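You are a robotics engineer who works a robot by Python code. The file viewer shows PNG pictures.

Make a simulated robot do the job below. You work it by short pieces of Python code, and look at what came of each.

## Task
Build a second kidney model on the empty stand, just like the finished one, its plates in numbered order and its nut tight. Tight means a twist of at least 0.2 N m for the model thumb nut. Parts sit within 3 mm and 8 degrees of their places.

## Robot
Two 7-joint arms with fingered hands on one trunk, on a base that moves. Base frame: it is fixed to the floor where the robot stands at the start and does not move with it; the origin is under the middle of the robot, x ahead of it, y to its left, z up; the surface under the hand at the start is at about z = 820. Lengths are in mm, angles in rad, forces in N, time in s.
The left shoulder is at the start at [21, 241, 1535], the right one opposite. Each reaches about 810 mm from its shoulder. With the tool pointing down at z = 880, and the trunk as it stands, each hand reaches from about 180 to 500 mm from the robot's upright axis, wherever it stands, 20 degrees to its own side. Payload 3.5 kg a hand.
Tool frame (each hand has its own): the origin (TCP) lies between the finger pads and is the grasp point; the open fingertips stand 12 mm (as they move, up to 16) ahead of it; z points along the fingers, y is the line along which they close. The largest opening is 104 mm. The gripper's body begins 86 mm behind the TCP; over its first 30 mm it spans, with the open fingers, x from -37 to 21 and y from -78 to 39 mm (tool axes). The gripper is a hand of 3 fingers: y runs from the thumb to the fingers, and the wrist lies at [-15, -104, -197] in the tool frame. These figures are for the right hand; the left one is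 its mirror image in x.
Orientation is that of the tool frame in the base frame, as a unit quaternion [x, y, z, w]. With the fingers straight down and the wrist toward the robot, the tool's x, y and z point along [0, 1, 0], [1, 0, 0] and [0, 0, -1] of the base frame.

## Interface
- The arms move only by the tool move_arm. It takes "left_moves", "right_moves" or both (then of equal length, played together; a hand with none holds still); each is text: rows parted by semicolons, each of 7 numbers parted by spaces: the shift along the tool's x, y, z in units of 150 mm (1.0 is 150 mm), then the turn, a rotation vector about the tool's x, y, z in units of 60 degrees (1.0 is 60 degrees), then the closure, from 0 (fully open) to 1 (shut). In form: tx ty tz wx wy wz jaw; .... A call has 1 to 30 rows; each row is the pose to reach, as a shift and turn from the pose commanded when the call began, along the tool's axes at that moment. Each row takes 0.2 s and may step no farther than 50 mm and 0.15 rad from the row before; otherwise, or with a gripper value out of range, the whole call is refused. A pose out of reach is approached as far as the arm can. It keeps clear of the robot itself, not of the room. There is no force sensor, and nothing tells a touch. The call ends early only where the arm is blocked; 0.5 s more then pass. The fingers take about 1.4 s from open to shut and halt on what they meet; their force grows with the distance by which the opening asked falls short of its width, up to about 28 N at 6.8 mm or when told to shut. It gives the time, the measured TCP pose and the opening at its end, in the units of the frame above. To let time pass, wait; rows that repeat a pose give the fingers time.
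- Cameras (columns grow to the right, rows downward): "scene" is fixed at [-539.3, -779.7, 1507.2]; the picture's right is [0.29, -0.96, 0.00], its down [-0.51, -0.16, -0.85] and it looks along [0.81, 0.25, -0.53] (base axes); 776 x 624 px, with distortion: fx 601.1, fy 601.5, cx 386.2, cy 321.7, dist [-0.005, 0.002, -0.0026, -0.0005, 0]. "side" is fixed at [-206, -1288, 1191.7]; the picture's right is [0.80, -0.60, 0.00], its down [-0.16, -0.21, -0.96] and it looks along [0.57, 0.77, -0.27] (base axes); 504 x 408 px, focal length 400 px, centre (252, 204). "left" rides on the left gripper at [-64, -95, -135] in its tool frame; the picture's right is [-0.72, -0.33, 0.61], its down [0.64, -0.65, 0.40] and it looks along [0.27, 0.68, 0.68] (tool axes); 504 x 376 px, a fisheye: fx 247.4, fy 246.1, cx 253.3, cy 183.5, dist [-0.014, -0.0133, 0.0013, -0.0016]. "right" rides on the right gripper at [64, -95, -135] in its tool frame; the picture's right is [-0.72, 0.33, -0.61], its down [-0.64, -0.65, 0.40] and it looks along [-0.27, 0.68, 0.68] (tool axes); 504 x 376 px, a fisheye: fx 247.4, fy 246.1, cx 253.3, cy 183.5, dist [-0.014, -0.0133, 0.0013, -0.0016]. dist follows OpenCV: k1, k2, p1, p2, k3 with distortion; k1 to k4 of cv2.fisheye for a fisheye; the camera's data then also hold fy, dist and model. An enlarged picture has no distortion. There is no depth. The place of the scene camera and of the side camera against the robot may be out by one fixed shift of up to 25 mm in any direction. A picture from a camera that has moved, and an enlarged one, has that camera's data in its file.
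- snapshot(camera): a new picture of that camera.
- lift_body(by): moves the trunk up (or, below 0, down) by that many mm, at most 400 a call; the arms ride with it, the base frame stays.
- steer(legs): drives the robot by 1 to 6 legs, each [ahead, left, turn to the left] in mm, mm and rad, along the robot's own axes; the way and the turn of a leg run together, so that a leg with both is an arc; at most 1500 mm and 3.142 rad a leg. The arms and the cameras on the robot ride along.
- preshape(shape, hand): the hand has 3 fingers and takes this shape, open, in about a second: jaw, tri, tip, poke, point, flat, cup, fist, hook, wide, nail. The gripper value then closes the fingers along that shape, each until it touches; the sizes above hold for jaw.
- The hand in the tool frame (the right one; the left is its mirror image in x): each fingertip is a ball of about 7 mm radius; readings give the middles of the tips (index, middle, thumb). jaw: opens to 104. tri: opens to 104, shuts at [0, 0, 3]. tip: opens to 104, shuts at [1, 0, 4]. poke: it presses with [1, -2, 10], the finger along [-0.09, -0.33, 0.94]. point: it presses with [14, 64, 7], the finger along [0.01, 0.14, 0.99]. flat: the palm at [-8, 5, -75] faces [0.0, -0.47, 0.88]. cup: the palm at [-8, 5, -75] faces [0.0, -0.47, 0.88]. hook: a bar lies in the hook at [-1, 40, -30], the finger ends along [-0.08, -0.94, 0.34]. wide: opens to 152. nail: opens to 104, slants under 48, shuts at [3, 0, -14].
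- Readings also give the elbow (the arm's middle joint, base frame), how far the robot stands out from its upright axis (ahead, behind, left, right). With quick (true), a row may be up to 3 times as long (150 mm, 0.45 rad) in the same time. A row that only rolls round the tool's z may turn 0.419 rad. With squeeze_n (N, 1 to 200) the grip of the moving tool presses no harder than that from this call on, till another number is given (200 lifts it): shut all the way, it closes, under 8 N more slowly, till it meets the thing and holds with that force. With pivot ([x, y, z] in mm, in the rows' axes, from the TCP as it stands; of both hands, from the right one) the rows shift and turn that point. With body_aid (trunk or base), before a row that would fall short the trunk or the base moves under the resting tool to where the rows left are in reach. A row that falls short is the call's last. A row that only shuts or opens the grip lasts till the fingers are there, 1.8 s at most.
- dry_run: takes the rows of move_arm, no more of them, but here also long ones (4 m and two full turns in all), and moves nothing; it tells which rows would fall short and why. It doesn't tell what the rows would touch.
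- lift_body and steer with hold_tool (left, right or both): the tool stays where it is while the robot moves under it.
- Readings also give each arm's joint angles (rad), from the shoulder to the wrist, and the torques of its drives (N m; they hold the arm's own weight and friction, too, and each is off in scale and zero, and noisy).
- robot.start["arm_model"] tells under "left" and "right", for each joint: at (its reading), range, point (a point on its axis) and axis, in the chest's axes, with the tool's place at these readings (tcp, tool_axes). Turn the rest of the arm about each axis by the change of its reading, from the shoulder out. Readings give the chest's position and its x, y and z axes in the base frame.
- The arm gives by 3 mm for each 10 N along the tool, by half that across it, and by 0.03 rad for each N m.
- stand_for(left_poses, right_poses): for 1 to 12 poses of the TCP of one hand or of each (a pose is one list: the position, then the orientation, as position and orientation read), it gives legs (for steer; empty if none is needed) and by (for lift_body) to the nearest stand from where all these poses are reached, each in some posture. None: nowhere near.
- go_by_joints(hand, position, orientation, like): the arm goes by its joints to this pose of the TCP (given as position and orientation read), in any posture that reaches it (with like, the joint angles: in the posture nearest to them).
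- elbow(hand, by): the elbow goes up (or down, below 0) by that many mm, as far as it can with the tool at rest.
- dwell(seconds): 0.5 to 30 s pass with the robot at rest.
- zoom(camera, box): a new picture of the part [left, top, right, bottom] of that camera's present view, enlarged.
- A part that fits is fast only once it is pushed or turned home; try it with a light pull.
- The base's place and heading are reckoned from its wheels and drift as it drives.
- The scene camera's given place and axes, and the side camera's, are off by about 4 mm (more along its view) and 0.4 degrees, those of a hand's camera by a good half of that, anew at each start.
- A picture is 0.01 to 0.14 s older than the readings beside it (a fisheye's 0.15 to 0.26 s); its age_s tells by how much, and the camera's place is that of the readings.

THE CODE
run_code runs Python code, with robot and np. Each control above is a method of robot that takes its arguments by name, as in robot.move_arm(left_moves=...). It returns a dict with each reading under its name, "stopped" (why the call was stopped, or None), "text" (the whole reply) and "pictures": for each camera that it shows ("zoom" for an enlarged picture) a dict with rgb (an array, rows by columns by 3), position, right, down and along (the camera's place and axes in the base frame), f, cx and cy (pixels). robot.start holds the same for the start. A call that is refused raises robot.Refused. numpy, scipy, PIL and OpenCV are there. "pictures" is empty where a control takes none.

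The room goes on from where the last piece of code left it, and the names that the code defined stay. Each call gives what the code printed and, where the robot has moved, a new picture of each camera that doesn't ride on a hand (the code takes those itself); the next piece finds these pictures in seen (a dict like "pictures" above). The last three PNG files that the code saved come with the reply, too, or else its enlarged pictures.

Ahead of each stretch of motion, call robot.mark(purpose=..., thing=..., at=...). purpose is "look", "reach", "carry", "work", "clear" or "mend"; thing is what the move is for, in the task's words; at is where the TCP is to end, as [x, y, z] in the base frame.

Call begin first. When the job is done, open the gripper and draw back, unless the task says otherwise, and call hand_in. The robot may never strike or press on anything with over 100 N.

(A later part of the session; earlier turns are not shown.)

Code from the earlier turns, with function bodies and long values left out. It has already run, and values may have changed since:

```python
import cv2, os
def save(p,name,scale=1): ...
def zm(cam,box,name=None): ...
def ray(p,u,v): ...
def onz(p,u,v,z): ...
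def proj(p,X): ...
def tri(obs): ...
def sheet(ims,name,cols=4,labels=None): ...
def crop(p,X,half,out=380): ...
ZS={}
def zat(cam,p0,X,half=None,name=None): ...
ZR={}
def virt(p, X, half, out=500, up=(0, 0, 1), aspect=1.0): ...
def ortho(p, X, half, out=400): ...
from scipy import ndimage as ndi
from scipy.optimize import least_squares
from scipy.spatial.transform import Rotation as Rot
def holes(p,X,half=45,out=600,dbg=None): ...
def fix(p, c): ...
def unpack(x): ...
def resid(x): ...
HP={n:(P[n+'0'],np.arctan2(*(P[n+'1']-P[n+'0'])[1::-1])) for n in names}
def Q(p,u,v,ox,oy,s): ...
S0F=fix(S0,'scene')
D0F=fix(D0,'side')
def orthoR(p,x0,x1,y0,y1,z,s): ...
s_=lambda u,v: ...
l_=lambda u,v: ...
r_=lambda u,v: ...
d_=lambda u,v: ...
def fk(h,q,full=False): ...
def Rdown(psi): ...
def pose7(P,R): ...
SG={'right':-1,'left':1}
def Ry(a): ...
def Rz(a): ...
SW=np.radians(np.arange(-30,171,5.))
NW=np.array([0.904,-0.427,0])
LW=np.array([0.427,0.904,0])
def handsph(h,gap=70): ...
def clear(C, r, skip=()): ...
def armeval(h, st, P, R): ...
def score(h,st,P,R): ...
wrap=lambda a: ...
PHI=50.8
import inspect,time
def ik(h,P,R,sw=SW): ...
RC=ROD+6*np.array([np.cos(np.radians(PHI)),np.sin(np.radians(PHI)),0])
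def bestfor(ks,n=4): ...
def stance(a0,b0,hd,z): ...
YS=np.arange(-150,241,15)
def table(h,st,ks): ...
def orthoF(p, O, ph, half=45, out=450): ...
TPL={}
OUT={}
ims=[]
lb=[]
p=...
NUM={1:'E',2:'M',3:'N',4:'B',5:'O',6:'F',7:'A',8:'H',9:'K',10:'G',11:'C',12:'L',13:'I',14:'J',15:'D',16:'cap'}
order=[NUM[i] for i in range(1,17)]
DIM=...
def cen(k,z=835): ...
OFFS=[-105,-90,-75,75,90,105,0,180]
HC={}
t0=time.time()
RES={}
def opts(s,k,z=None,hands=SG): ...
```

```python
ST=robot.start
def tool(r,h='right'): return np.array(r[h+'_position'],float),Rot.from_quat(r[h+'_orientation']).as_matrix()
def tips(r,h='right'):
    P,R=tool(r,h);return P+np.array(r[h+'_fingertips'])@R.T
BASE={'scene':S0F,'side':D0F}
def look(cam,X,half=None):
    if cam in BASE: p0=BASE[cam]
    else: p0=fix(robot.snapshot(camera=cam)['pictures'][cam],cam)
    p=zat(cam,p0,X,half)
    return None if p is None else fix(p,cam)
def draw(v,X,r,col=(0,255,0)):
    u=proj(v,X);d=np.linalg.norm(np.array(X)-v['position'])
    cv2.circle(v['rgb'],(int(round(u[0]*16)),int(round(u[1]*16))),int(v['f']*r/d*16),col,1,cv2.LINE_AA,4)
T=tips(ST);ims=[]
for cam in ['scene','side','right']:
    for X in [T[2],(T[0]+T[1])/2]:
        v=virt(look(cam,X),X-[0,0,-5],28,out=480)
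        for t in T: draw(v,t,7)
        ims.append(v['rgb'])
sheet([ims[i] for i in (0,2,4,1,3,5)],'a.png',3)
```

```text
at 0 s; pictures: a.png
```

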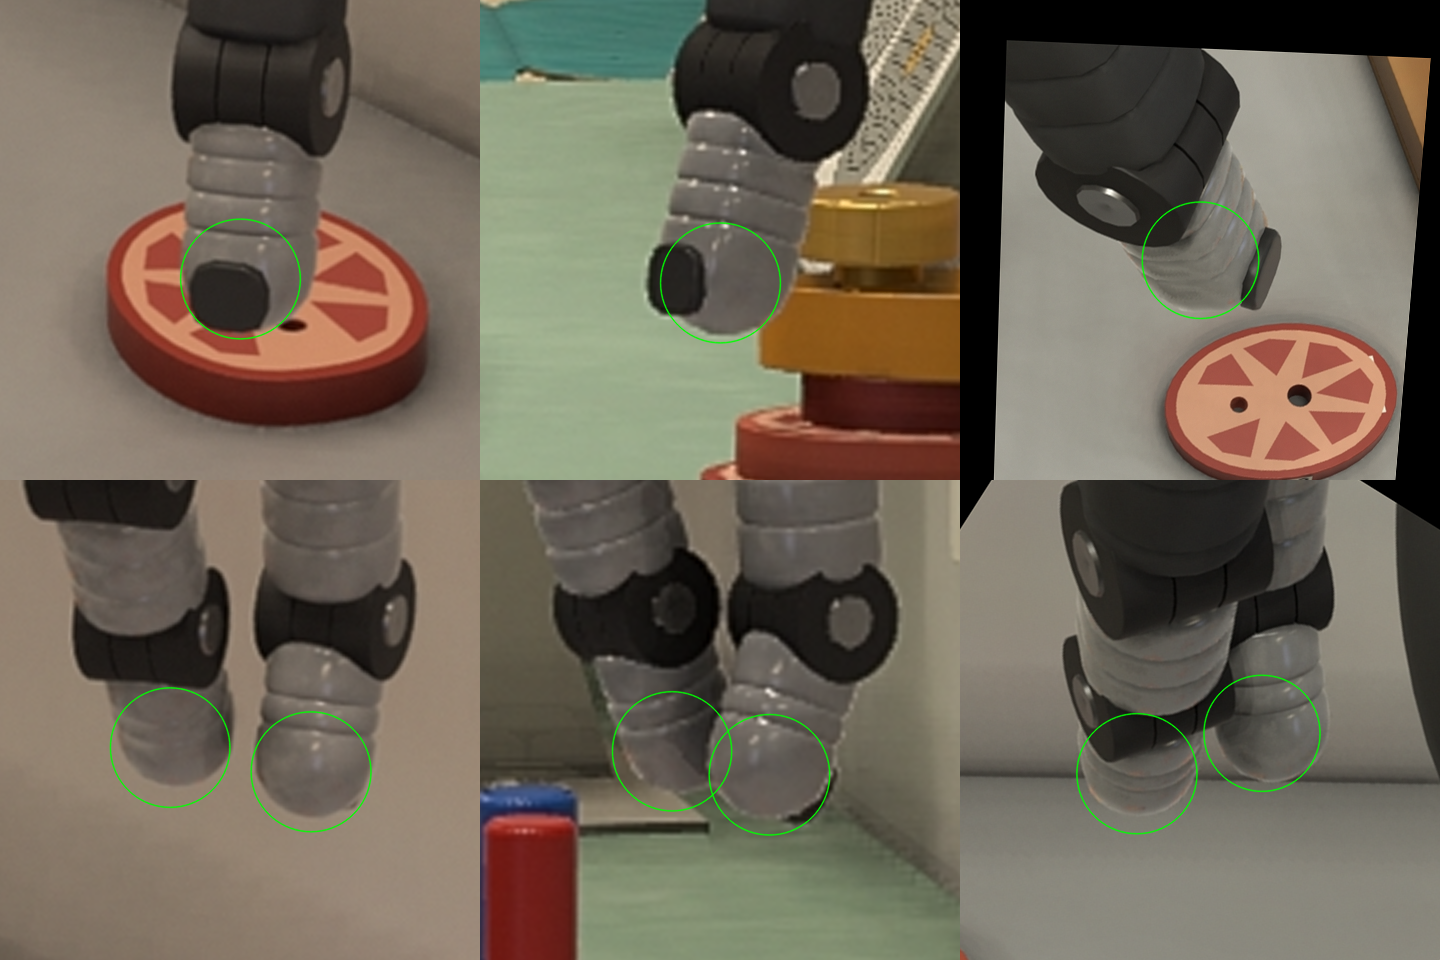

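```python
from scipy.interpolate import CubicSpline, PchipInterpolator
class G: pass
G.r=ST; G.cmd={h:(np.array(ST[h+'_position'],float),Rdown(0)) for h in SG}; G.jaw={'left':0.,'right':0.}; G.psi={'left':0.,'right':0.}
def yaw(R): return np.degrees(np.arctan2(R[1,1],R[0,1]))
def clos(gap): return float(np.clip(1-gap/104,0,1))
def status(r=None,h='right'):
    r=r or G.r;P,R=tool(r,h)
    print('t',r['time_s'],'stop',r['stopped'],'P',P,'yaw %.2f'%yaw(R),'tilt',np.degrees(R[:2,2]).round(2).tolist(),'gap',r[h+'_finger_gap'],'tips',r[h+'_fingertips'],'\n   q',r[h+'_joint angles'],'elb',r[h+'_elbow'],'chest',r['chest position'],'base',r['robot x, y, heading'])
def plan(wps,h='right',v=42,w=0.135,jaw=None,jspan=(0,1),ease=3,hold=0,smooth=True):
    # wps: list of (P,psi[,tiltvec deg about base x,y]); returns list of (P,R,jaw)
    P0,R0=G.cmd[h];t0=(Rot.from_matrix(R0@Rdown(G.psi[h]).T).as_rotvec()[:2])
    K=[np.r_[P0,np.radians(G.psi[h]),t0]]+[np.r_[x[0],np.radians(x[1]),np.radians(x[2]) if len(x)>2 else (0,0)] for x in wps];K=np.array(K)
    cost=lambda D:np.maximum(np.linalg.norm(D[:,:3],axis=1)/v,np.linalg.norm(D[:,3:],axis=1)/w)
    s=np.r_[0,np.cumsum(np.maximum(cost(np.diff(K,axis=0)),1e-3))]
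    u=np.linspace(0,s[-1],600)
    F=PchipInterpolator(s,K)(u) if smooth and len(K)>2 else np.stack([np.interp(u,s,K[:,j]) for j in range(6)],1)
    L=np.r_[0,np.cumsum(cost(np.diff(F,axis=0)))]
    n=max(1,int(np.ceil(L[-1])))
    while True:
        i=np.arange(n);sp=np.minimum(1,np.minimum((i+1)/ease,(n-i)/ease)) if ease>1 else np.ones(n)
        if sp.sum()>=L[-1]: break
        n+=1
    fr=np.cumsum(sp)/sp.sum();out=[];j0=G.jaw[h];j1=j0 if jaw is None else jaw
    for f in fr:
        x=np.array([np.interp(f*L[-1],L+np.arange(600)*1e-9,F[:,j]) for j in range(6)]) if f<1-1e-9 else K[-1]
        jj=j0+(j1-j0)*np.clip((f-jspan[0])/max(jspan[1]-jspan[0],1e-6),0,1)
        out.append((x[:3],Rot.from_rotvec(np.r_[x[4:],0]).as_matrix()@Rdown(np.degrees(x[3])),jj,np.degrees(x[3])))
    return out+[out[-1]]*hold
def rows(path,h='right'):
    P0,R0=G.cmd[h];o=[];prev=np.zeros(3)
    for P,R,j,_ in path:
        t=R0.T@(P-P0)/150;rv=Rot.from_matrix(R0.T@R).as_rotvec();a=np.linalg.norm(rv)
        if a>1e-6:
            alt=rv*(a-2*np.pi)/a
            if np.linalg.norm(alt-prev)<np.linalg.norm(rv-prev): rv=alt
        prev=rv
        o.append(' '.join('%.5f'%x for x in np.r_[t,rv/np.radians(60),j]))
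    return '; '.join(o)
def dry(path,h='right'):
    p=path if len(path)<=30 else [path[i] for i in np.linspace(0,len(path)-1,30).round().astype(int)]
    return robot.dry_run(**{h+'_moves':rows(p,h)})['text']
def run(path,h='right',quiet=False,**kw):
    nch=int(np.ceil(len(path)/30));sz=int(np.ceil(len(path)/nch))
    for i in range(0,len(path),sz):
        ch=path[i:i+sz]
        r=robot.move_arm(**{h+'_moves':rows(ch,h)},**kw);G.r=r
        G.cmd[h]=(ch[-1][0].copy(),ch[-1][1].copy());G.jaw[h]=ch[-1][2];G.psi[h]=ch[-1][3]
        if r['stopped']:
            print('STOPPED',r['text']);raise RuntimeError('stopped')
    if not quiet: status(r,h)
    return r
def rebase(r):
    G.r=r
    for h in SG:
        P,R=tool(r,h);G.cmd[h]=(P,R);G.psi[h]+=wrap(yaw(R)-G.psi[h])
table('right',stance(35,-240,15,1260),order[:6])
table('right',stance(35,-240,20,1290),order[:6])
print(score('left',(0,0,0,1535),np.array([301,387,1295.]),Rdown(-45)))
pl=plan([([300,200,1190],-20),([301,387,1295],-45)],h='left');print(len(pl),dry(pl,'left'))
```

```text
stance [ -71. -232.   15. 1260.] right
      -150-135-120-105 -90 -75 -60 -45 -30 -15   0  15  30  45  60  75  90 105 120 135 150 165 180 195 210 225 240
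rod     33  28  19   8   2   7  13  24  38  39  31  25  23  25  31  40  50  63  76  75  63  52  44  38  33  28  19
E        .   .   .   .   .   .   .   .  17  34  43  45  40  26   7   .   .   .   .   .   .   .   .   .   .   .   .
M       19  21  15  11   8   8  11  15  16  14  20  27  34  37  32  28  25  22  19  15  16  21  16  15  19  21  15
N       20  27  28  36  44  54  54  57  62  64  69  63  59  53  51  43  32  26  25  21   6   .   6  15  20  27  28
B        .   .   .   .   .   .   .   .   .  10  22  30  32  24  17  16  18  21   .   .   .   .   .   .   .   .   .
O        .   .   2   1   1   7   .   1  28  41  41  42  17   .   .   .   .   .   .   .   .   .   .   .   .   .   2
F        .   .   .   .   .   .   .   0  18  29  33  30  19   1   .   .   .   .   .   .   .   .   .   .   .   .   .
stance [ -71. -232.   20. 1290.] right
      -150-135-120-105 -90 -75 -60 -45 -30 -15   0  15  30  45  60  75  90 105 120 135 150 165 180 195 210 225 240
rod     39  37  26  15   0   .   5  18  31  33  25  19  17  19  24  33  43  55  67  79  68  60  50  45  39  37  26
E        .   .   .   .   .   .   .   2  23  39  48  50  45  32  13   .   .   .   .   .   .   .   .   .   .   .   .
M       17  12  24  21  17  12  10  10   9  11  15  22  30  36  32  28  25  23  19  16  17  24  19  17  17  12  24
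N       22  27  28  36  44  54  57  55  56  58  64  66  58  54  44  30  20  15  15  12   .   5  14  18  22  27  28
B        .   .   .   .   .   .   .   .   2  18  30  35  34  25  19  16  19  25   2   .   .   .   .   .   .   .   .
O        .   .   2   1   1   7   .   1  28  41  41  32   7   .   .   .   .   .   .   .   .   .   .   .   .   .   2
F        .   .   .   .   .   .   .   6  23  32  33  35  24   6   .   .   .   .   .   .   .   .   .   .   .   .   .
(np.float64(33.57819034191398), np.float64(45.0))
14 every row is in reach
left fingertips at the last pose, as now bent (base frame): [[338.0, 342.0, 1291.0], [351.0, 353.0, 1290.0], [260.0, 429.0, 1292.0]]
at 0 s; pictures: scene, side
```

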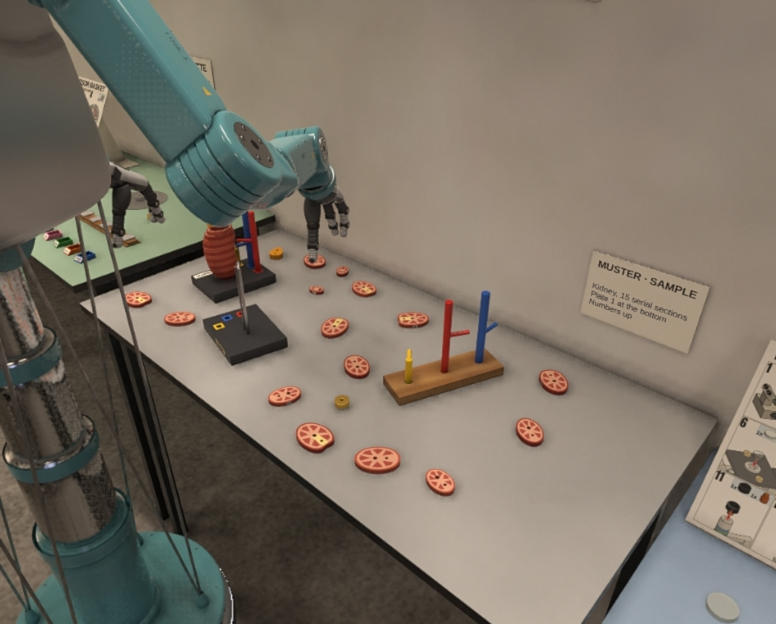

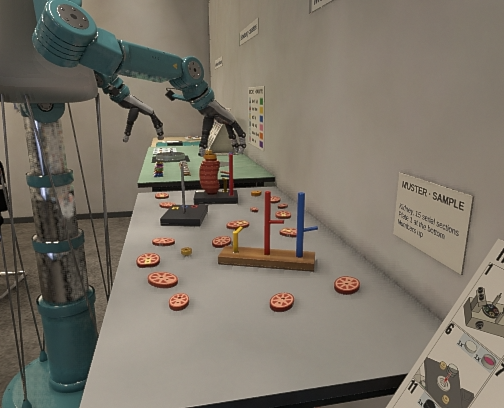

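```python
robot.mark(purpose='clear',thing='left hand, out of the way of the stand',at=[312,328,1285])
run(plan([([305,170,1190],-22),([312,328,1285],-51)],h='left'),h='left')
status(h='right')
tg=np.array([-64.,-218.]);th=np.radians(21)
# one leg is an arc: chord direction is turned by half the turn
k=(th/2)/np.sin(th/2);leg=(Rz(-th/2)[:2,:2]@tg)*k
print(leg)
```

```text
t 3.2 stop None P [ 313.4  326.9 1285.8] yaw -50.85 tilt [0.18, 0.18] gap 103.7 tips [[-5.8, 57.8, 2.5], [10.4, 59.3, 3.5], [-0.5, -59.7, 1.8]] 
   q [0.295, 1.792, -0.628, 2.258, 1.848, -0.579, -0.508] elb [29.1, 537.1, 1589.9] chest [0.9, 1.0, 1534.2] base [-0.4, 0.8, -0.001]
t 3.2 stop None P [ 357.7 -384.1 1052.4] yaw 0.00 tilt [-0.08, 0.08] gap 103.7 tips [[6.2, 56.9, 3.1], [-10.8, 58.9, 4.1], [0.2, -59.9, 1.8]] 
   q [-0.29, 0.723, -0.056, 1.824, 0.497, -0.81, 0.288] elb [-20.6, -440.5, 1308.1] chest [0.9, 1.0, 1534.2] base [-0.4, 0.8, -0.001]
[-103.2 -203.8]
at 3 s; pictures: scene, side
```

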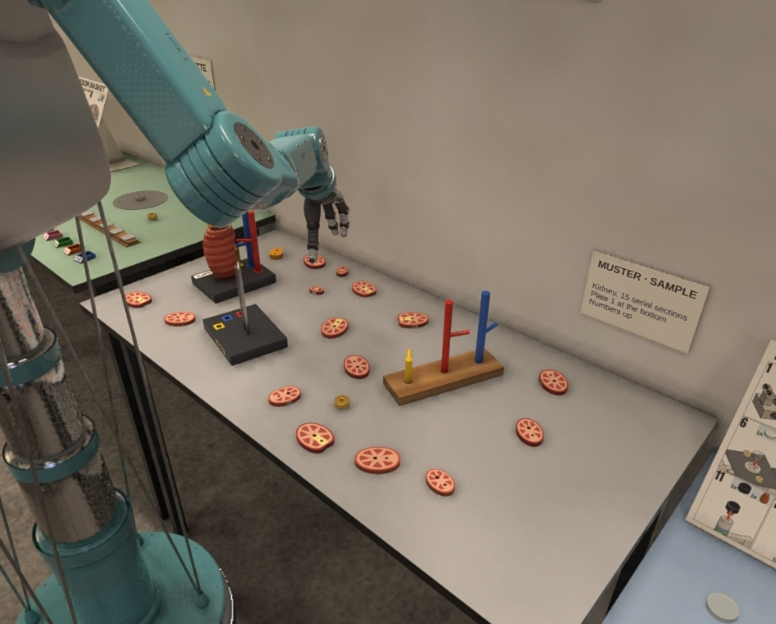

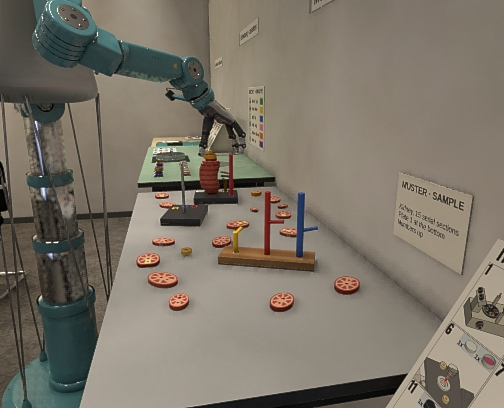

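```python
robot.mark(purpose='reach',thing='plate 1',at=[408,-448,1052])
r=robot.steer(legs=[[-103,-204,0.3665]]);rebase(r);status(r)
```

```text
t 5.4 stop None P [ 409.4 -443.5 1052.8] yaw 21.86 tilt [0.09, -0.06] gap 103.7 tips [[6.2, 56.9, 3.1], [-10.8, 58.9, 4.1], [0.2, -59.9, 1.8]] 
   q [-0.29, 0.723, -0.056, 1.824, 0.497, -0.81, 0.288] elb [81.0, -634.6, 1306.9] chest [-63.0, -220.1, 1533.4] base [-63.8, -216.3, 0.379]
at 5 s; pictures: scene, side
```

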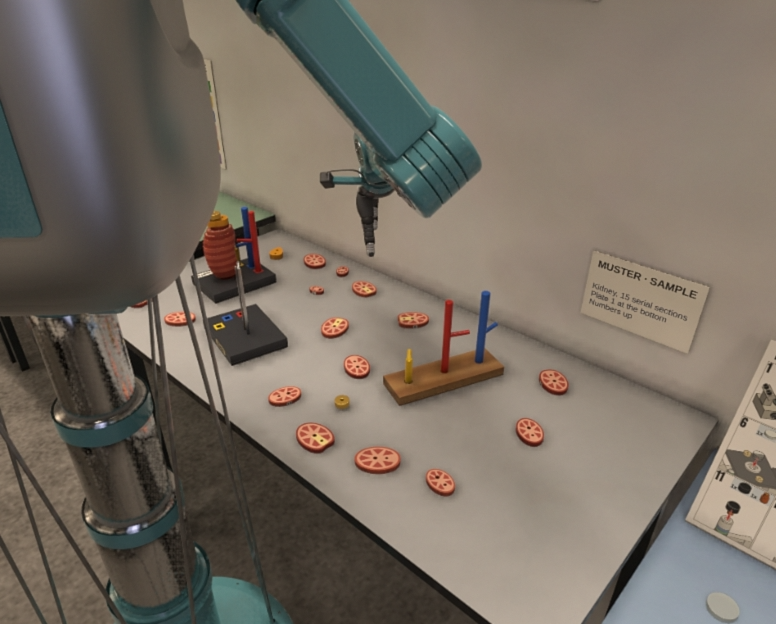

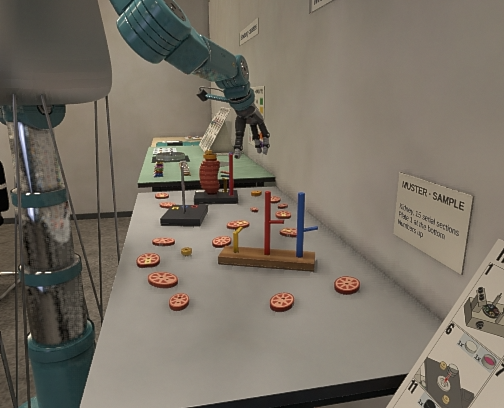

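```python
r=robot.lift_body(by=-262,hold_tool='right');rebase(r);status(r);status(r,'left')
R1=robot.snapshot(camera='right')['pictures']['right'];L1=robot.snapshot(camera='left')['pictures']['left']
sheet([cv2.resize(x['rgb'],None,fx=1.5,fy=1.5,interpolation=cv2.INTER_CUBIC) for x in (L1,R1)],'a.png',2)
```

```text
t 9.8 stop None P [ 410.7 -443.6 1052.4] yaw 21.86 tilt [0.09, -0.06] gap 103.7 tips [[6.2, 56.9, 3.1], [-10.8, 58.9, 4.1], [0.2, -59.9, 1.8]] 
   q [-0.312, 1.073, 0.574, 2.417, 1.018, -1.433, 0.511] elb [144.5, -688.0, 1142.6] chest [-38.5, -208.6, 1272.0] base [-63.9, -216.6, 0.379]
t 9.8 stop None P [ 104.   200.2 1023.2] yaw -29.07 tilt [0.16, -0.04] gap 103.7 tips [[-5.8, 57.8, 2.5], [10.4, 59.3, 3.5], [-0.5, -59.7, 1.8]] 
   q [0.529, 1.88, -0.833, 2.346, 1.874, -0.518, -0.546] elb [-232.5, 291.0, 1341.4] chest [-38.5, -208.6, 1272.0] base [-63.9, -216.6, 0.379]
at 10 s; pictures: scene, side, a.png
```

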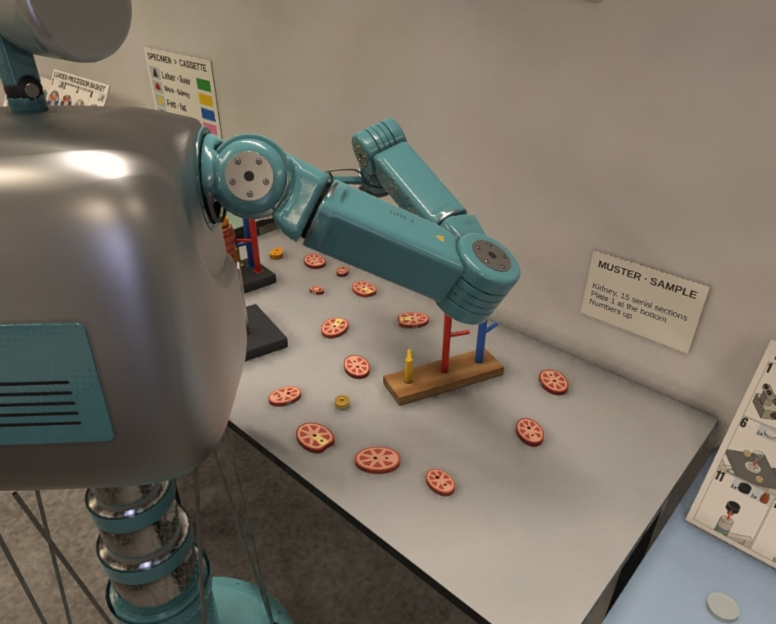

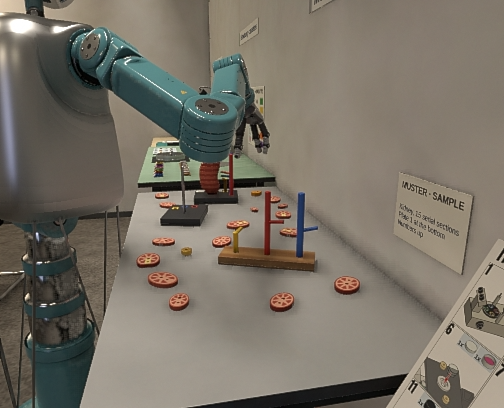

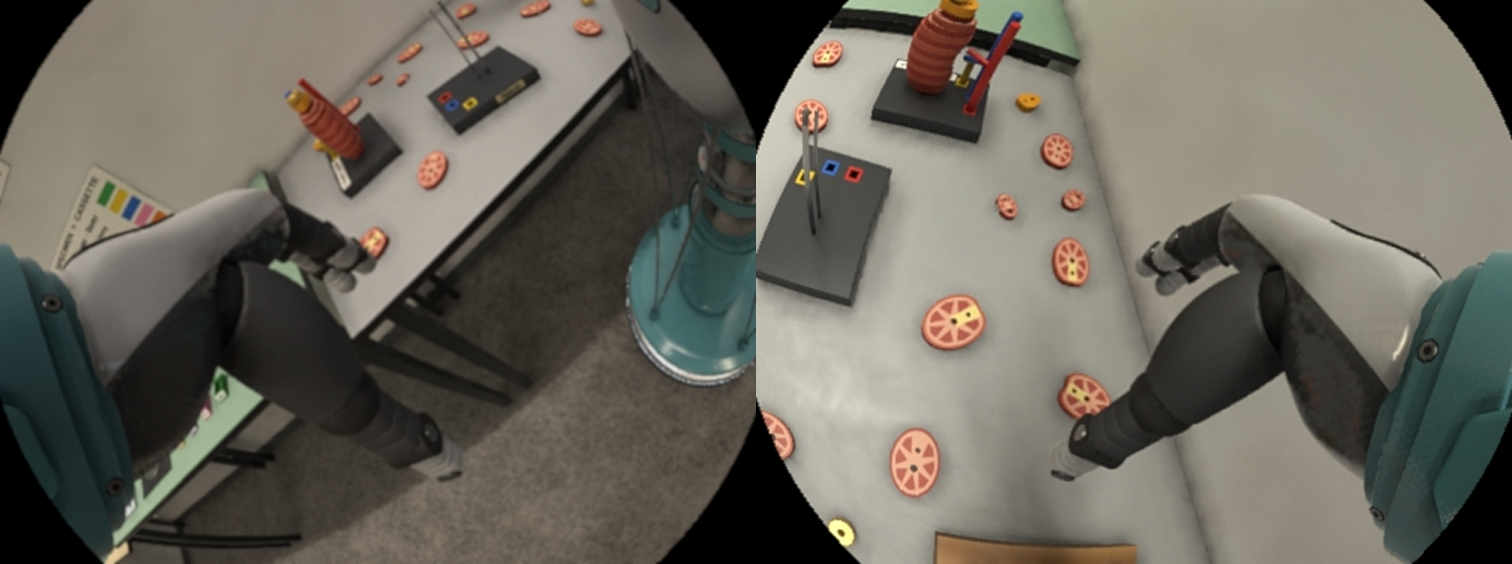

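```python
print(G.r['chest axes'])
LEFT=set(order)   # parts still lying on the table
def hole3(k):
    P,ph=HP[k];return P,P+18*np.array([np.cos(ph),np.sin(ph),0])
G.T=np.zeros(4)   # reading frame -> world: dx,dy,dz,dyaw(rad) about PIV
PIV=np.array([350.,-300,0])
def toW(P,R=None,T=None):
    T=G.T if T is None else T;M=Rz(T[3]);Pw=M@(np.array(P,float)-PIV)+PIV+T[:3]
    return Pw if R is None else (Pw,M@R)
def toR(P,psi=None):
    T=G.T;Pr=Rz(-T[3])@(np.array(P,float)-T[:3]-PIV)+PIV
    return Pr if psi is None else (Pr,psi-np.degrees(T[3]))
def camW(p,cam='right',T=None,c=None):
    q=fix(p,cam if c is None else c);M=np.array([q['right'],q['down'],q['along']]).T
    q['position'],M=toW(q['position'],M,T);q['right'],q['down'],q['along']=M.T
    return q
def rawzoom(cam,p0W,X,half=None):
    return zat(cam,p0W,X,half)
def offaxis(p,X):
    d=np.array(X)-p['position'];return np.degrees(np.arccos(d@p['along']/np.linalg.norm(d)))
def survey(cam='right',ks=None,tol=12,show=None):
    p0=robot.snapshot(camera=cam)['pictures'][cam];pw=camW(p0,cam);obs=[];ims=[]
    for k in (ks or sorted(LEFT)):
        X=cen(k,HP[k][0][2]);u,v=proj(pw,X)
        d=X-pw['position']
        if not(12<u<492 and 12<v<364) or offaxis(pw,X)>56 or -d[2]/np.linalg.norm(d)<0.3: continue
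        hw=float(np.clip(247*42/np.linalg.norm(d),42,100))
        try: z=rawzoom(cam,pw,X,hw)
        except Exception as e: continue
        zw=camW(z,cam);res,vis=holes(zw,X);ims.append(cv2.resize(vis,(240,240),interpolation=cv2.INTER_AREA))
        if len(res)==2 and abs(np.linalg.norm(res[0][1]-res[1][1])-18)<0.5 and np.linalg.norm(res[0][1]-HP[k][0])<tol and abs(res[0][0]-res[1][0]-2)<0.6:
            zz={a:b for a,b in z.items() if a!='rgb'}
            for j in range(2): obs.append((k,hole3(k)[j],zz,proj(zw,res[j][1]),res[j][1]))
    if show and ims: sheet(ims,show,5)
    return obs
def pnp(obs,cam='right'):
    # extra correction of the camera pose (camera axes) that explains the landmarks
    def f(c):
        r=[]
        for k,X,z,uv,_ in obs:
            o,d=ray(fix(camW(z,cam),c),*uv);r+=list(np.cross(d,X-o)/0.07)
        return np.r_[r,c[:3]/5,c[3:]/0.02]
    s=least_squares(f,np.zeros(6),x_scale=[1,1,1,.003,.003,.003],loss='soft_l1')
    a=camW(obs[0][2],cam);b=fix(a,s.x)
    Ma=np.array([a['right'],a['down'],a['along']]).T
    return s.x,b['position']-a['position'],np.degrees(Ma@s.x[3:]),np.sqrt(np.mean(f(s.x)[:-6]**2))*0.07
ob=survey(show='a.png')
for k,X,z,uv,Y in ob[::2]: print(k,Y-X)
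c,dp,dr,e=pnp(ob);print(dp,dr.round(2).tolist(),e)
VIEWS=[(1,ob,G.r)]
```

```text
[[0.926, 0.369, -0.0803], [-0.3702, 0.929, 0.0], [0.0746, 0.0297, 0.9968]]
C [-2.3  9.7  0. ]
D [-1.   9.7  0. ]
E [-1.   8.1  0. ]
F [0.1 9.  0. ]
G [0.5 6.6 0. ]
H [2.1 8.1 0. ]
I [2.  5.4 0. ]
cap [-3.7  9.7  0. ]
[-1.2 -5.3  1.1] [0.02, 0.06, -0.73] 0.04015491514674298
at 10 s; pictures: a.png
```

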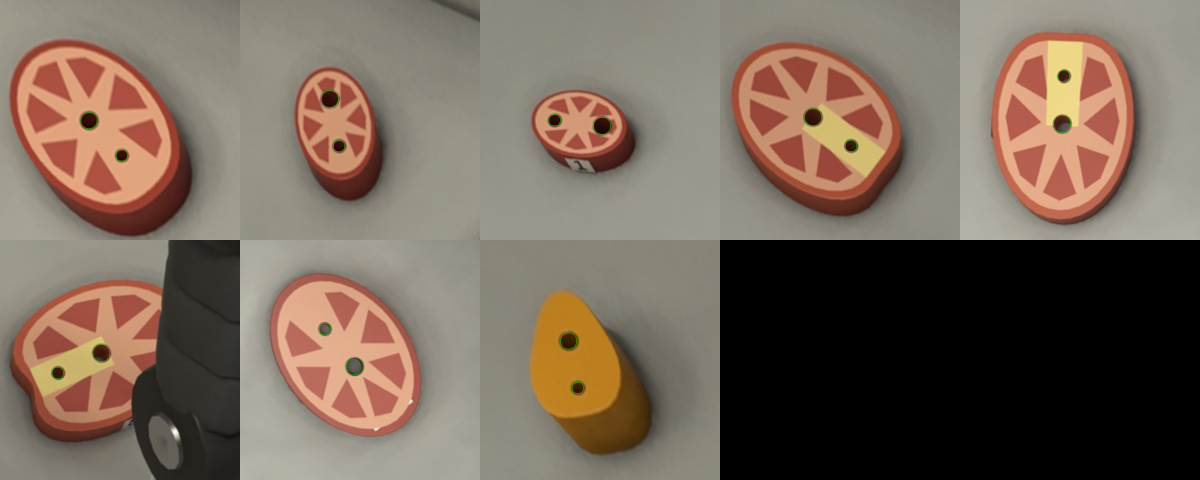

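```python
def setT(ob,cam='right',wz=1.0):
    c,dp,dr,e=pnp(ob,cam);a=camW(ob[0][2],cam)['position'];raw=fix(ob[0][2],cam)['position']
    G.T[3]+=np.radians(dr[2]);now=toW(raw);d=a+dp-now;d[2]*=wz;G.T[:3]+=d
    print('setT: dp',dp,'dr',dr.round(2).tolist(),'rms %.3f'%e,'n',len(ob)//2,'T',G.T[:3],round(np.degrees(G.T[3]),2))
setT(ob)
def chest(r=None):
    r=r or G.r;return np.array(r['chest position']),np.array(r['chest axes']).T
def armnow(h,P,R):
    o,Rb=chest();s=ik(h,Rb.T@(P-o),Rb.T@R)
    if s is None: return None
    q,E,W,mg,d=s;S=np.array([20,240.5*SG[h],0])
    C=np.stack([S+(E-S)*0.5,S+(E-S)*0.75,E,E+(W-E)*.3,E+(W-E)*.55,E+(W-E)*.8,np.tile(W,(len(E),1))],1);r=np.array([55,58,72,58,45,45,48])
    return dict(q=q,E=E@Rb.T+o,mg=mg,d=d,cl=clear(C@Rb.T+o,r))
def swivel(h='right'):
    P,R=tool(G.r,h);a=armnow(h,P,R)
    if a is None: return None
    i=np.argmin(np.abs(a['q']-G.r[h+'_joint angles']).sum(1));return np.degrees(SW[i])
def audit(path,h='right',gap=70,skip=(),step=3):
    c,r=handsph(h,gap);print('swivel now',swivel(h))
    for i in list(range(0,len(path)-1,step))+[len(path)-1]:
        P,R,j,psi=path[i];a=armnow(h,P,R);hc=clear(toW(P)+c@R.T,r,skip)
        if a is None: print(i,P,'out of reach');continue
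        ok=(a['mg']>0.05)&(a['cl']>10);s=np.degrees(SW);m=a['mg']>0.05
        print(i,P.round(),'psi %d hand %d d %d'%(psi,hc,a['d']),'| limits ok %s'%((s[m].min().round(),s[m].max().round()) if m.any() else None,),'clear ok %s'%((s[ok].min().round(),s[ok].max().round()) if ok.any() else None,))
np.set_printoptions(legacy='1.25')
ZT=822.8
def grasp_pose(k,off,z,xo=-1.5):
    psi=np.degrees(HP[k][1])+off;P=cen(k,z)-Rdown(psi)[:,0]*xo
    return toR(P,psi)
P,psi=grasp_pose('E',-90,ZT+45)
pl=plan([(P+[-15,-18,50],psi+3),(P,psi)],jaw=clos(46),jspan=(0,.7));audit(pl);print(dry(pl))
```

```text
setT: dp [-1.2 -5.3  1.1] dr [0.02, 0.06, -0.73] rms 0.040 n 8 T [ 0.3 -5.9  1.1] -0.73
swivel now 59.99999999999999
0 [ 419. -433. 1050.] psi 20 hand 168 d 264 | limits ok (25.0, 85.0) clear ok (25.0, 85.0)
3 [ 480. -355. 1012.] psi 9 hand 147 d 318 | limits ok (-30.0, 110.0) clear ok (-30.0, 110.0)
6 [ 537. -283.  936.] psi -1 hand 107 d 408 | limits ok (-25.0, 130.0) clear ok (-25.0, 130.0)
9 [ 561. -253.  867.] psi -6 hand 83 d 469 | limits ok (-30.0, 135.0) clear ok (-30.0, 135.0)
every row is in reach
right fingertips at the last pose, as now bent (base frame): [[619.0, -254.0, 863.0], [618.0, -271.0, 862.0], [502.0, -246.0, 864.0]]
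at 10 s; pictures: scene, side
```

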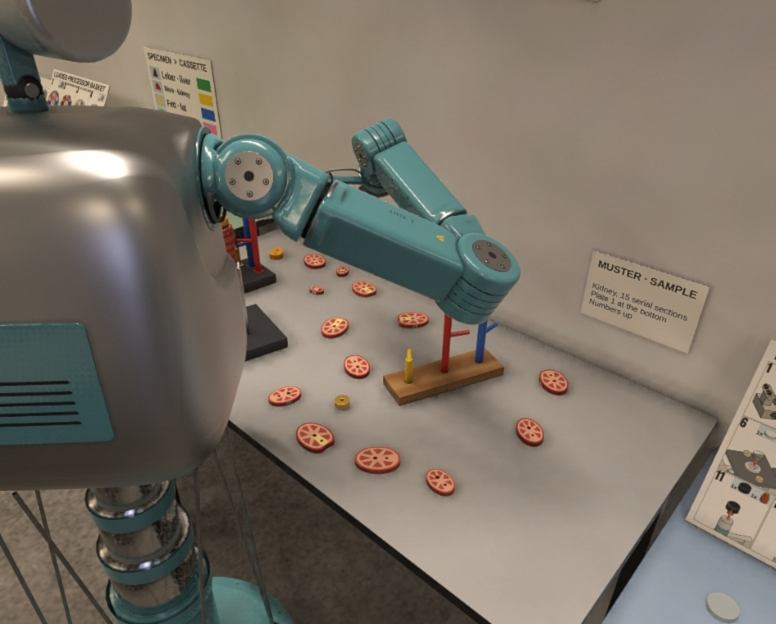

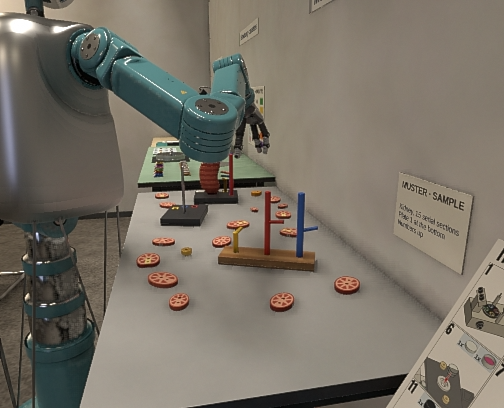

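```python
def mark(purpose,thing,P): robot.mark(purpose=purpose,thing=thing,at=[round(float(v),1) for v in P])
mark('reach','plate 1',P-[0,0,30])
run(pl);print('cmd',G.cmd['right'][0],G.psi['right'],'swivel',swivel())
ob=survey(show='b.png');VIEWS.append((1,ob,G.r))
for k,X,z,uv,Y in ob[::2]: print(k,Y-X)
c,dp,dr,e=pnp(ob);print(dp,dr.round(2).tolist(),e)
p=robot.snapshot(camera='right')['pictures']['right'];save(p,'a.png',2)
```

```text
t 12.3 stop None P [ 560.7 -251.8  867. ] yaw -6.65 tilt [-0.26, -0.23] gap 45.2 tips [[5.1, 30.1, 4.0], [-11.1, 30.3, 4.8], [0.5, -31.0, 3.3]] 
   q [0.665, 0.447, -0.668, 1.464, 0.127, -1.372, 1.054] elb [271.3, -467.4, 1050.8] chest [-38.5, -208.4, 1272.2] base [-63.9, -216.6, 0.379]
cmd [ 561.4 -252.9  866.7] -6.515997740090482 swivel 45.0
Traceback (most recent call last):
  File "code25", line 7, in <module>
    c,dp,dr,e=pnp(ob);print(dp,dr.round(2).tolist(),e)
              ~~~^^^^
  File "code23", line 45, in pnp
    a=camW(obs[0][2],cam);b=fix(a,s.x)
           ~~~^^^
IndexError: list index out of range
at 12 s; pictures: scene, side, b.png
```

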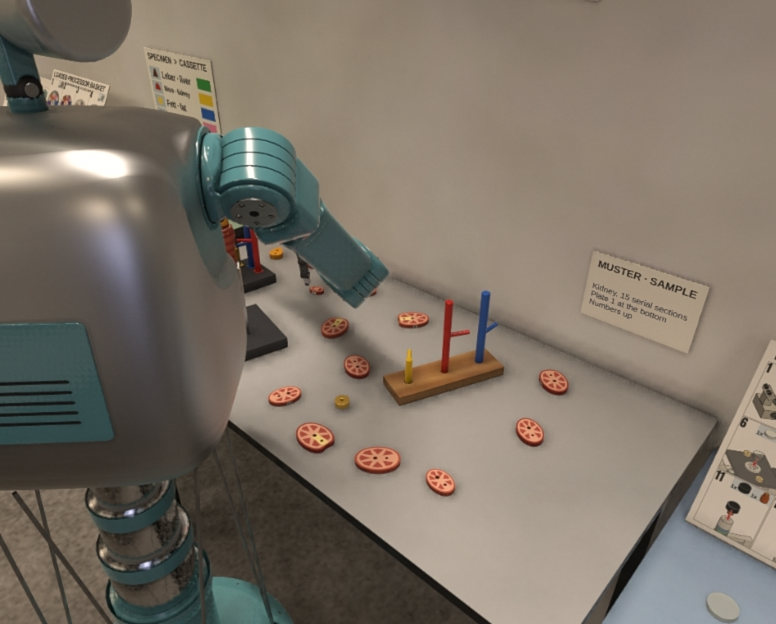

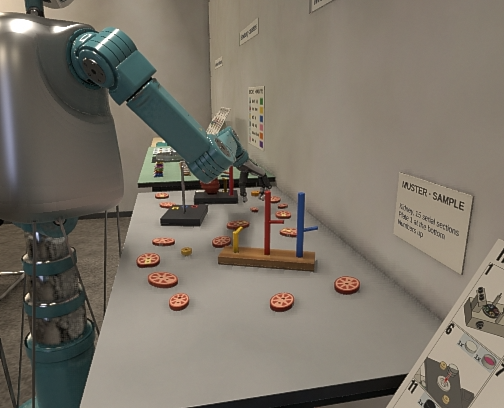

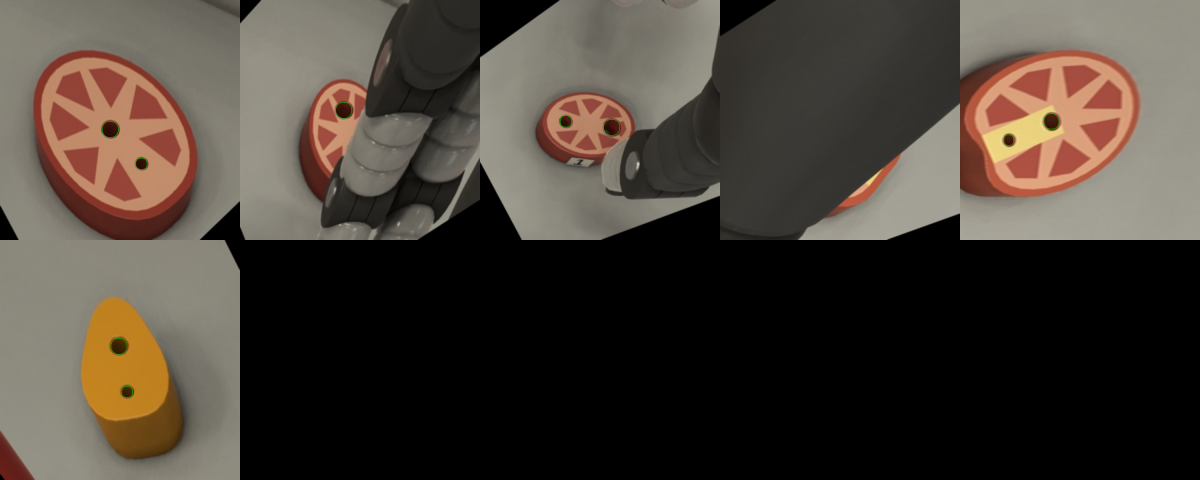

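```python
for it in range(2):
    rr_=robot.snapshot(camera='right');p0=rr_['pictures']['right'];pw=camW(p0);print(rr_['text'][:200],p0['age_s'],p0['position'])
    for k in ['C','E','H','cap']:
        X=cen(k,HP[k][0][2]);z=rawzoom('right',pw,X,60);res,vis=holes(camW(z),X)
        print(k,[(round(d,2),Y-hole3(k)[j]) for j,(d,Y) in enumerate(res)],np.linalg.norm(res[0][1]-res[1][1]),z['age_s'])
save(p0,'a.png',2)
```

```text
taken 0.226 [ 474.3 -177.9 1001.5]
C [(6.49, array([-5.5,  1.7,  0. ])), (4.56, array([-5.2,  2.2,  0. ]))] 17.452596445083312 0.226
E [(6.56, array([-1.6,  4.5,  0. ])), (4.62, array([-1.6,  4. ,  0. ]))] 17.455231162580983 0.226
H [(6.08, array([-1., 12.,  0.])), (4.22, array([-0.7, 11.5,  0. ]))] 17.42097707477642 0.226
cap [(6.4, array([-5.5, -1.6,  0. ])), (4.56, array([-4.9, -1.4,  0. ]))] 17.37161369736184 0.226
taken 0.226 [ 474.3 -177.9 1001.5]
C [(6.49, array([-5.5,  1.7,  0. ])), (4.56, array([-5.2,  2.2,  0. ]))] 17.45264559503756 0.226
E [(6.57, array([-1.6,  4.5,  0. ])), (4.62, array([-1.6,  4. ,  0. ]))] 17.45690466609363 0.226
H [(6.07, array([-1., 12.,  0.])), (4.22, array([-0.7, 11.5,  0. ]))] 17.4259190718096 0.226
cap [(6.4, array([-5.5, -1.6,  0. ])), (4.56, array([-4.9, -1.4,  0. ]))] 17.37254733432094 0.226
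at 12 s; pictures: a.png
```

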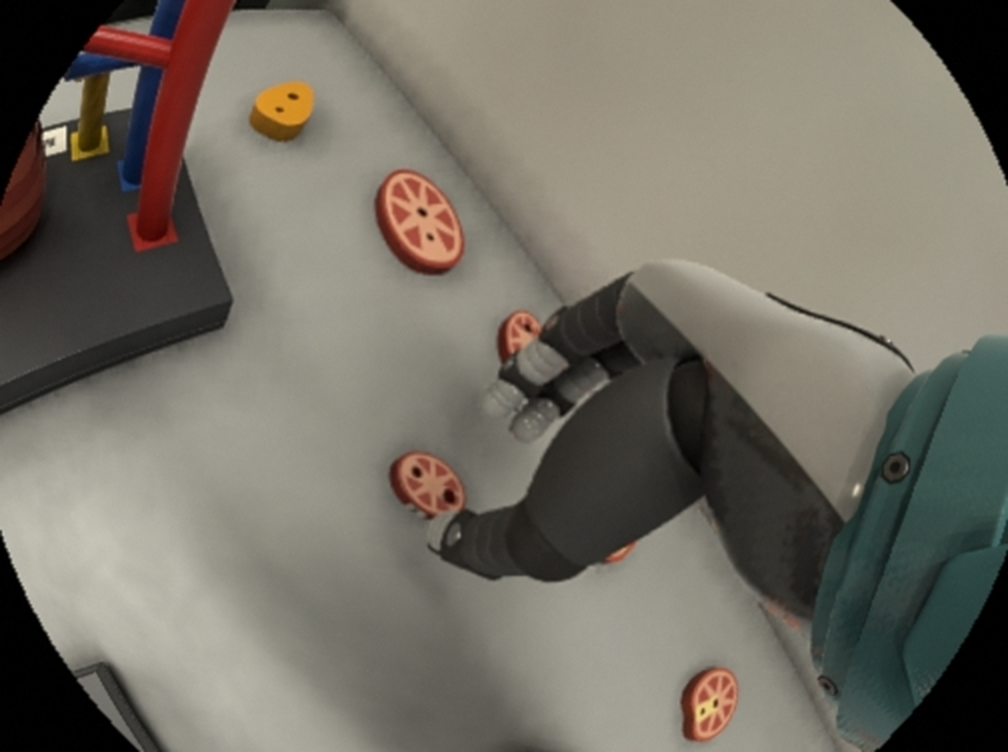

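```python
def tipsW(r=None,h='right'): return np.array([toW(t) for t in tips(r or G.r,h)])
def lookW(cam,X,half=None):
    if cam in BASE: return look(cam,X,half)
    pw=camW(robot.snapshot(camera=cam)['pictures'][cam],cam);z=zat(cam,pw,X,half)
    return None if z is None else camW(z,cam)
def showtips(cams=('scene','side','right'),name='a.png',half=50,X=None,extra=()):
    T=tipsW();X=T.mean(0)-[0,0,8] if X is None else X;ims=[]
    for cam in cams:
        p=lookW(cam,X,80 if cam=='right' else None)
        if p is None: continue
        v=virt(p,X,half,out=520)
        for t in T: draw(v,t,7)
        for t,r in extra: draw(v,t,r,(0,255,255))
        ims.append(v['rgb'])
    sheet(ims,name,3)
showtips()
print(robot.snapshot(camera='scene').keys())
```

```text
dict_keys(['stopped', 'text', 'taken', 'pictures'])
at 12 s; pictures: a.png
```

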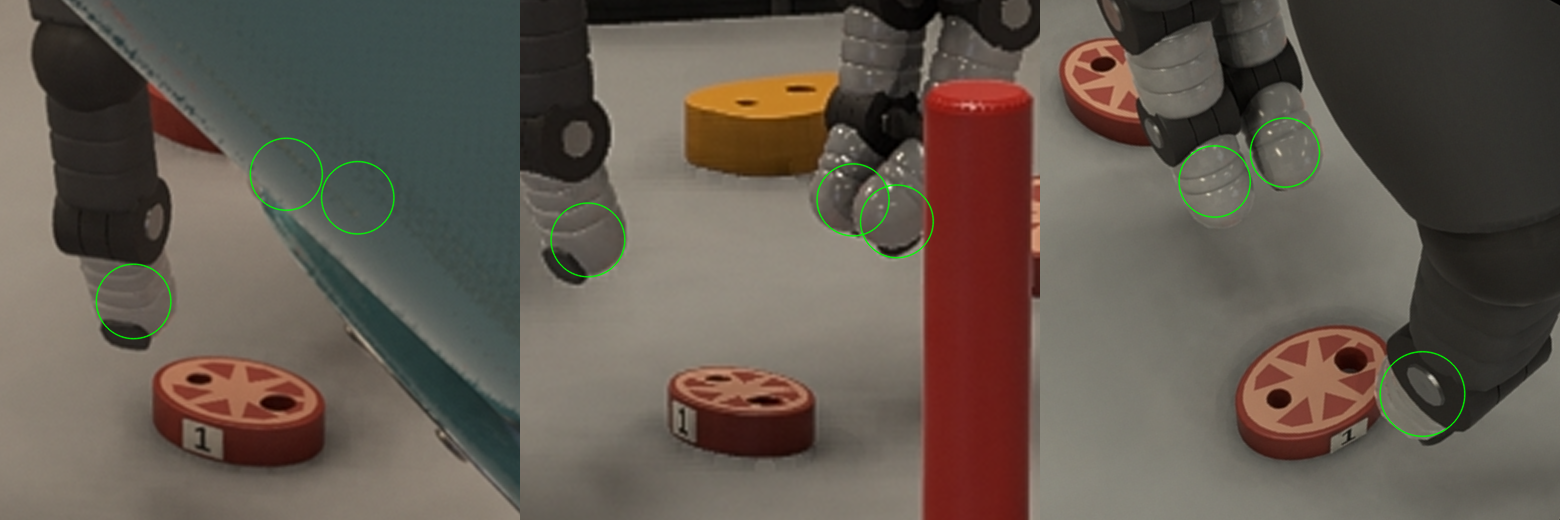

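```python
VIEWS.pop()
def err(h='right'):
    P,R=tool(G.r,h);return P-G.cmd[h][0],np.degrees(Rot.from_matrix(R@G.cmd[h][1].T).as_rotvec())
P,psi=grasp_pose('E',-90,ZT+12.3);e,er=err();print(e,er)
run(plan([(P-e,psi)],v=14,ease=2,hold=1,jaw=clos(38)));print(err())
ob=survey(show='b.png')
for k,X,z,uv,Y in ob[::2]: print(k,Y-X)
if ob: c,dp,dr,e=pnp(ob);print(dp,dr.round(2).tolist(),e)
showtips(half=40)
```

```text
[-0.7  1.1  0.3] [-0.2  0.3 -0.1]
t 13.8 stop None P [ 562.1 -254.4  833.3] yaw -6.65 tilt [-0.17, -0.15] gap 38.3 tips [[6.1, 26.0, 3.4], [-10.8, 25.7, 3.6], [0.6, -27.7, 3.3]] 
   q [0.639, 0.421, -0.679, 1.372, 0.093, -1.272, 1.072] elb [264.2, -462.5, 1043.6] chest [-38.6, -208.6, 1272.2] base [-63.9, -216.6, 0.379]
(array([-0. , -0.4, -0.4]), array([-0.2,  0.2, -0.1]))
C [1.9 0.3 0. ]
H [ 1.6 -0.4  0. ]
cap [1.8 0.7 0. ]
[-0.9 -0.2 -0. ] [0.03, 0.12, -0.07] 0.009434152281354798
at 14 s; pictures: scene, side, b.png, a.png
```

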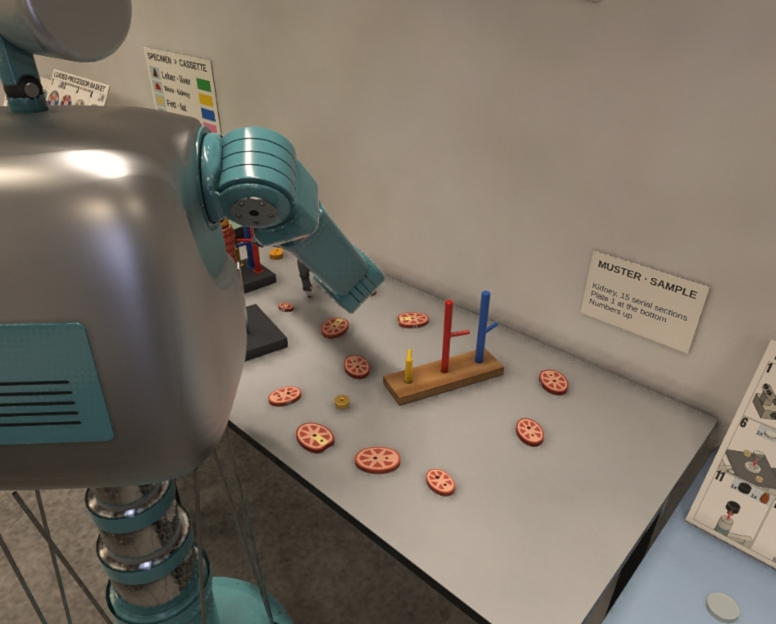

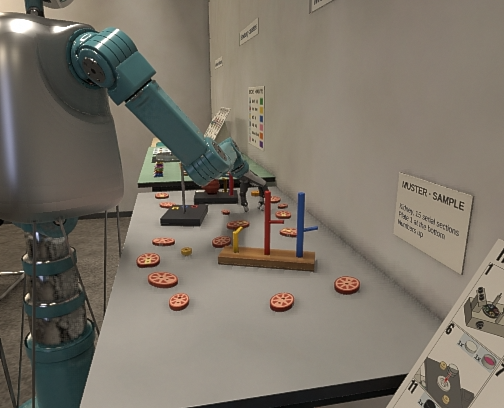

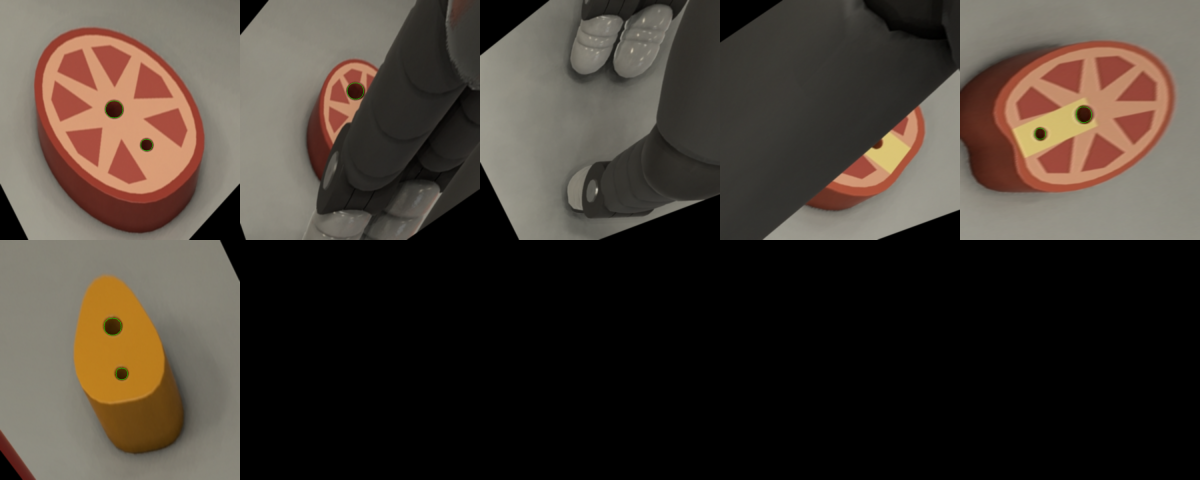

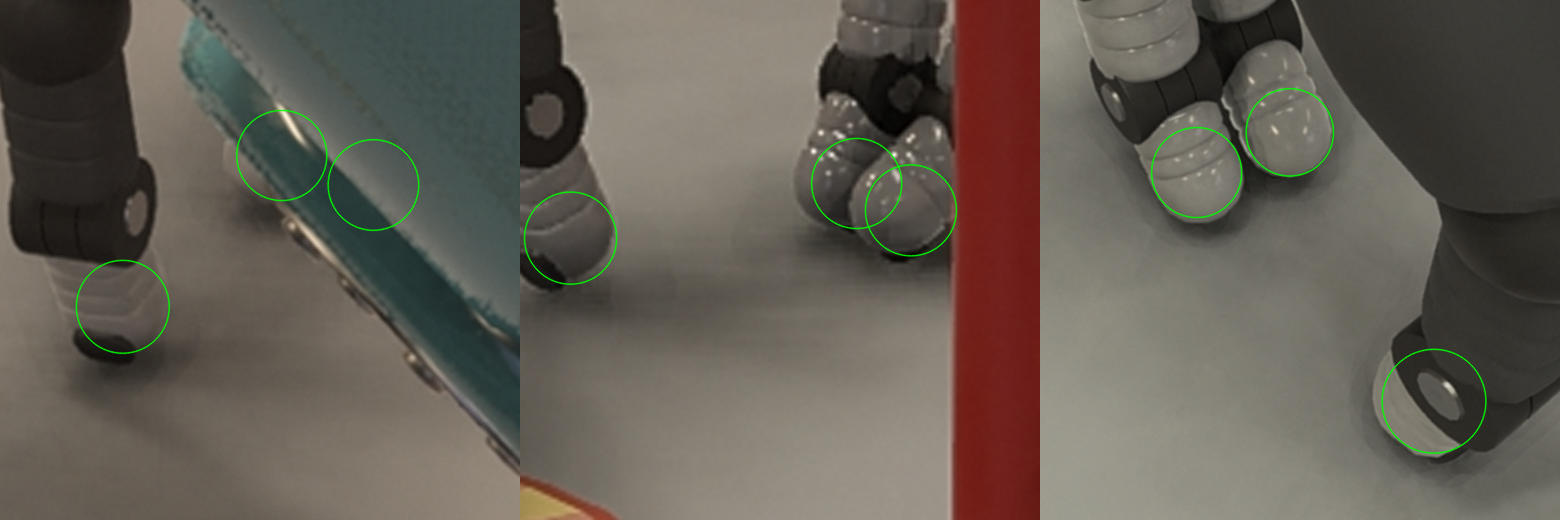

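```python
print(G.r['text'])
X=onz(S0F,286,306,831.7);print(X)
ims=[]
for cam in ['scene','side','left','right']:
    p=lookW(cam,X,80 if cam=='right' else None)
    if p is None: continue
    ims.append(virt(p,X,35,out=500)['rgb'])
    res,vis=holes(p,X);print(cam,res)
sheet(ims,'a.png',3)
save(robot.snapshot(camera='right')['pictures']['right'],'b.png',2)
```

```text
time_s: 13.8
left_position: [104.0, 200.3, 1022.7]
left_orientation: [0.862, 0.507, 0.001, 0.001]
left_finger_gap: 103.7
left_shape: jaw
left_fingertips: [[-5.8, 57.8, 2.5], [10.4, 59.3, 3.5], [-0.5, -59.7, 1.8]]
left_joint angles: [0.527, 1.878, -0.833, 2.346, 1.873, -0.518, -0.545]
left_joint torques: [3.7, 8.25, 4.43, -0.42, 0.22, 0.49, -0.01]
left_elbow: [-228.0, 290.3, 1344.2]
right_position: [562.1, -254.4, 833.3]
right_orientation: [0.747, 0.665, -0.002, 0.0]
right_finger_gap: 38.3
right_shape: jaw
right_fingertips: [[6.1, 26.0, 3.4], [-10.8, 25.7, 3.6], [0.6, -27.7, 3.3]]
right_joint angles: [0.639, 0.421, -0.679, 1.372, 0.093, -1.272, 1.072]
right_joint torques: [11.0, 2.9, 4.38, 4.46, -0.39, 0.29, -0.07]
right_elbow: [264.2, -462.5, 1043.6]
right joints allow a turn about the tool's z of: [1.222, -1.745]
trunk travel left (down, up): [-367.0, 387.0]
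robot x, y, heading: [-63.9, -216.6, 0.379]
stands out: [623.0, 240.0, 605.0, 424.0]
chest position: [-38.6, -208.6, 1272.2]
chest axes: [[0.926, 0.369, -0.0801], [-0.3702, 0.929, 0.0], [0.0744, 0.0297, 0.9968]]
[ 468.  -230.4  831.7]
scene [(6.4739371879729966, array([ 468.7, -237.1,  831.7])), (4.248313847471834, array([ 471. , -219.2,  831.7]))]
side [(6.060247079772059, array([ 468.5, -237.5,  831.7])), (3.570477690962487, array([ 470.7, -219.5,  831.7]))]
left [(5.74975345376204, array([ 468.8, -240.6,  831.7])), (3.2292153646638346, array([ 471.1, -222.6,  831.7]))]
right [(6.877329858895053, array([ 469.9, -237.2,  831.7])), (4.8526864085655514, array([ 472.1, -219.3,  831.7]))]
at 14 s; pictures: a.png, b.png
```

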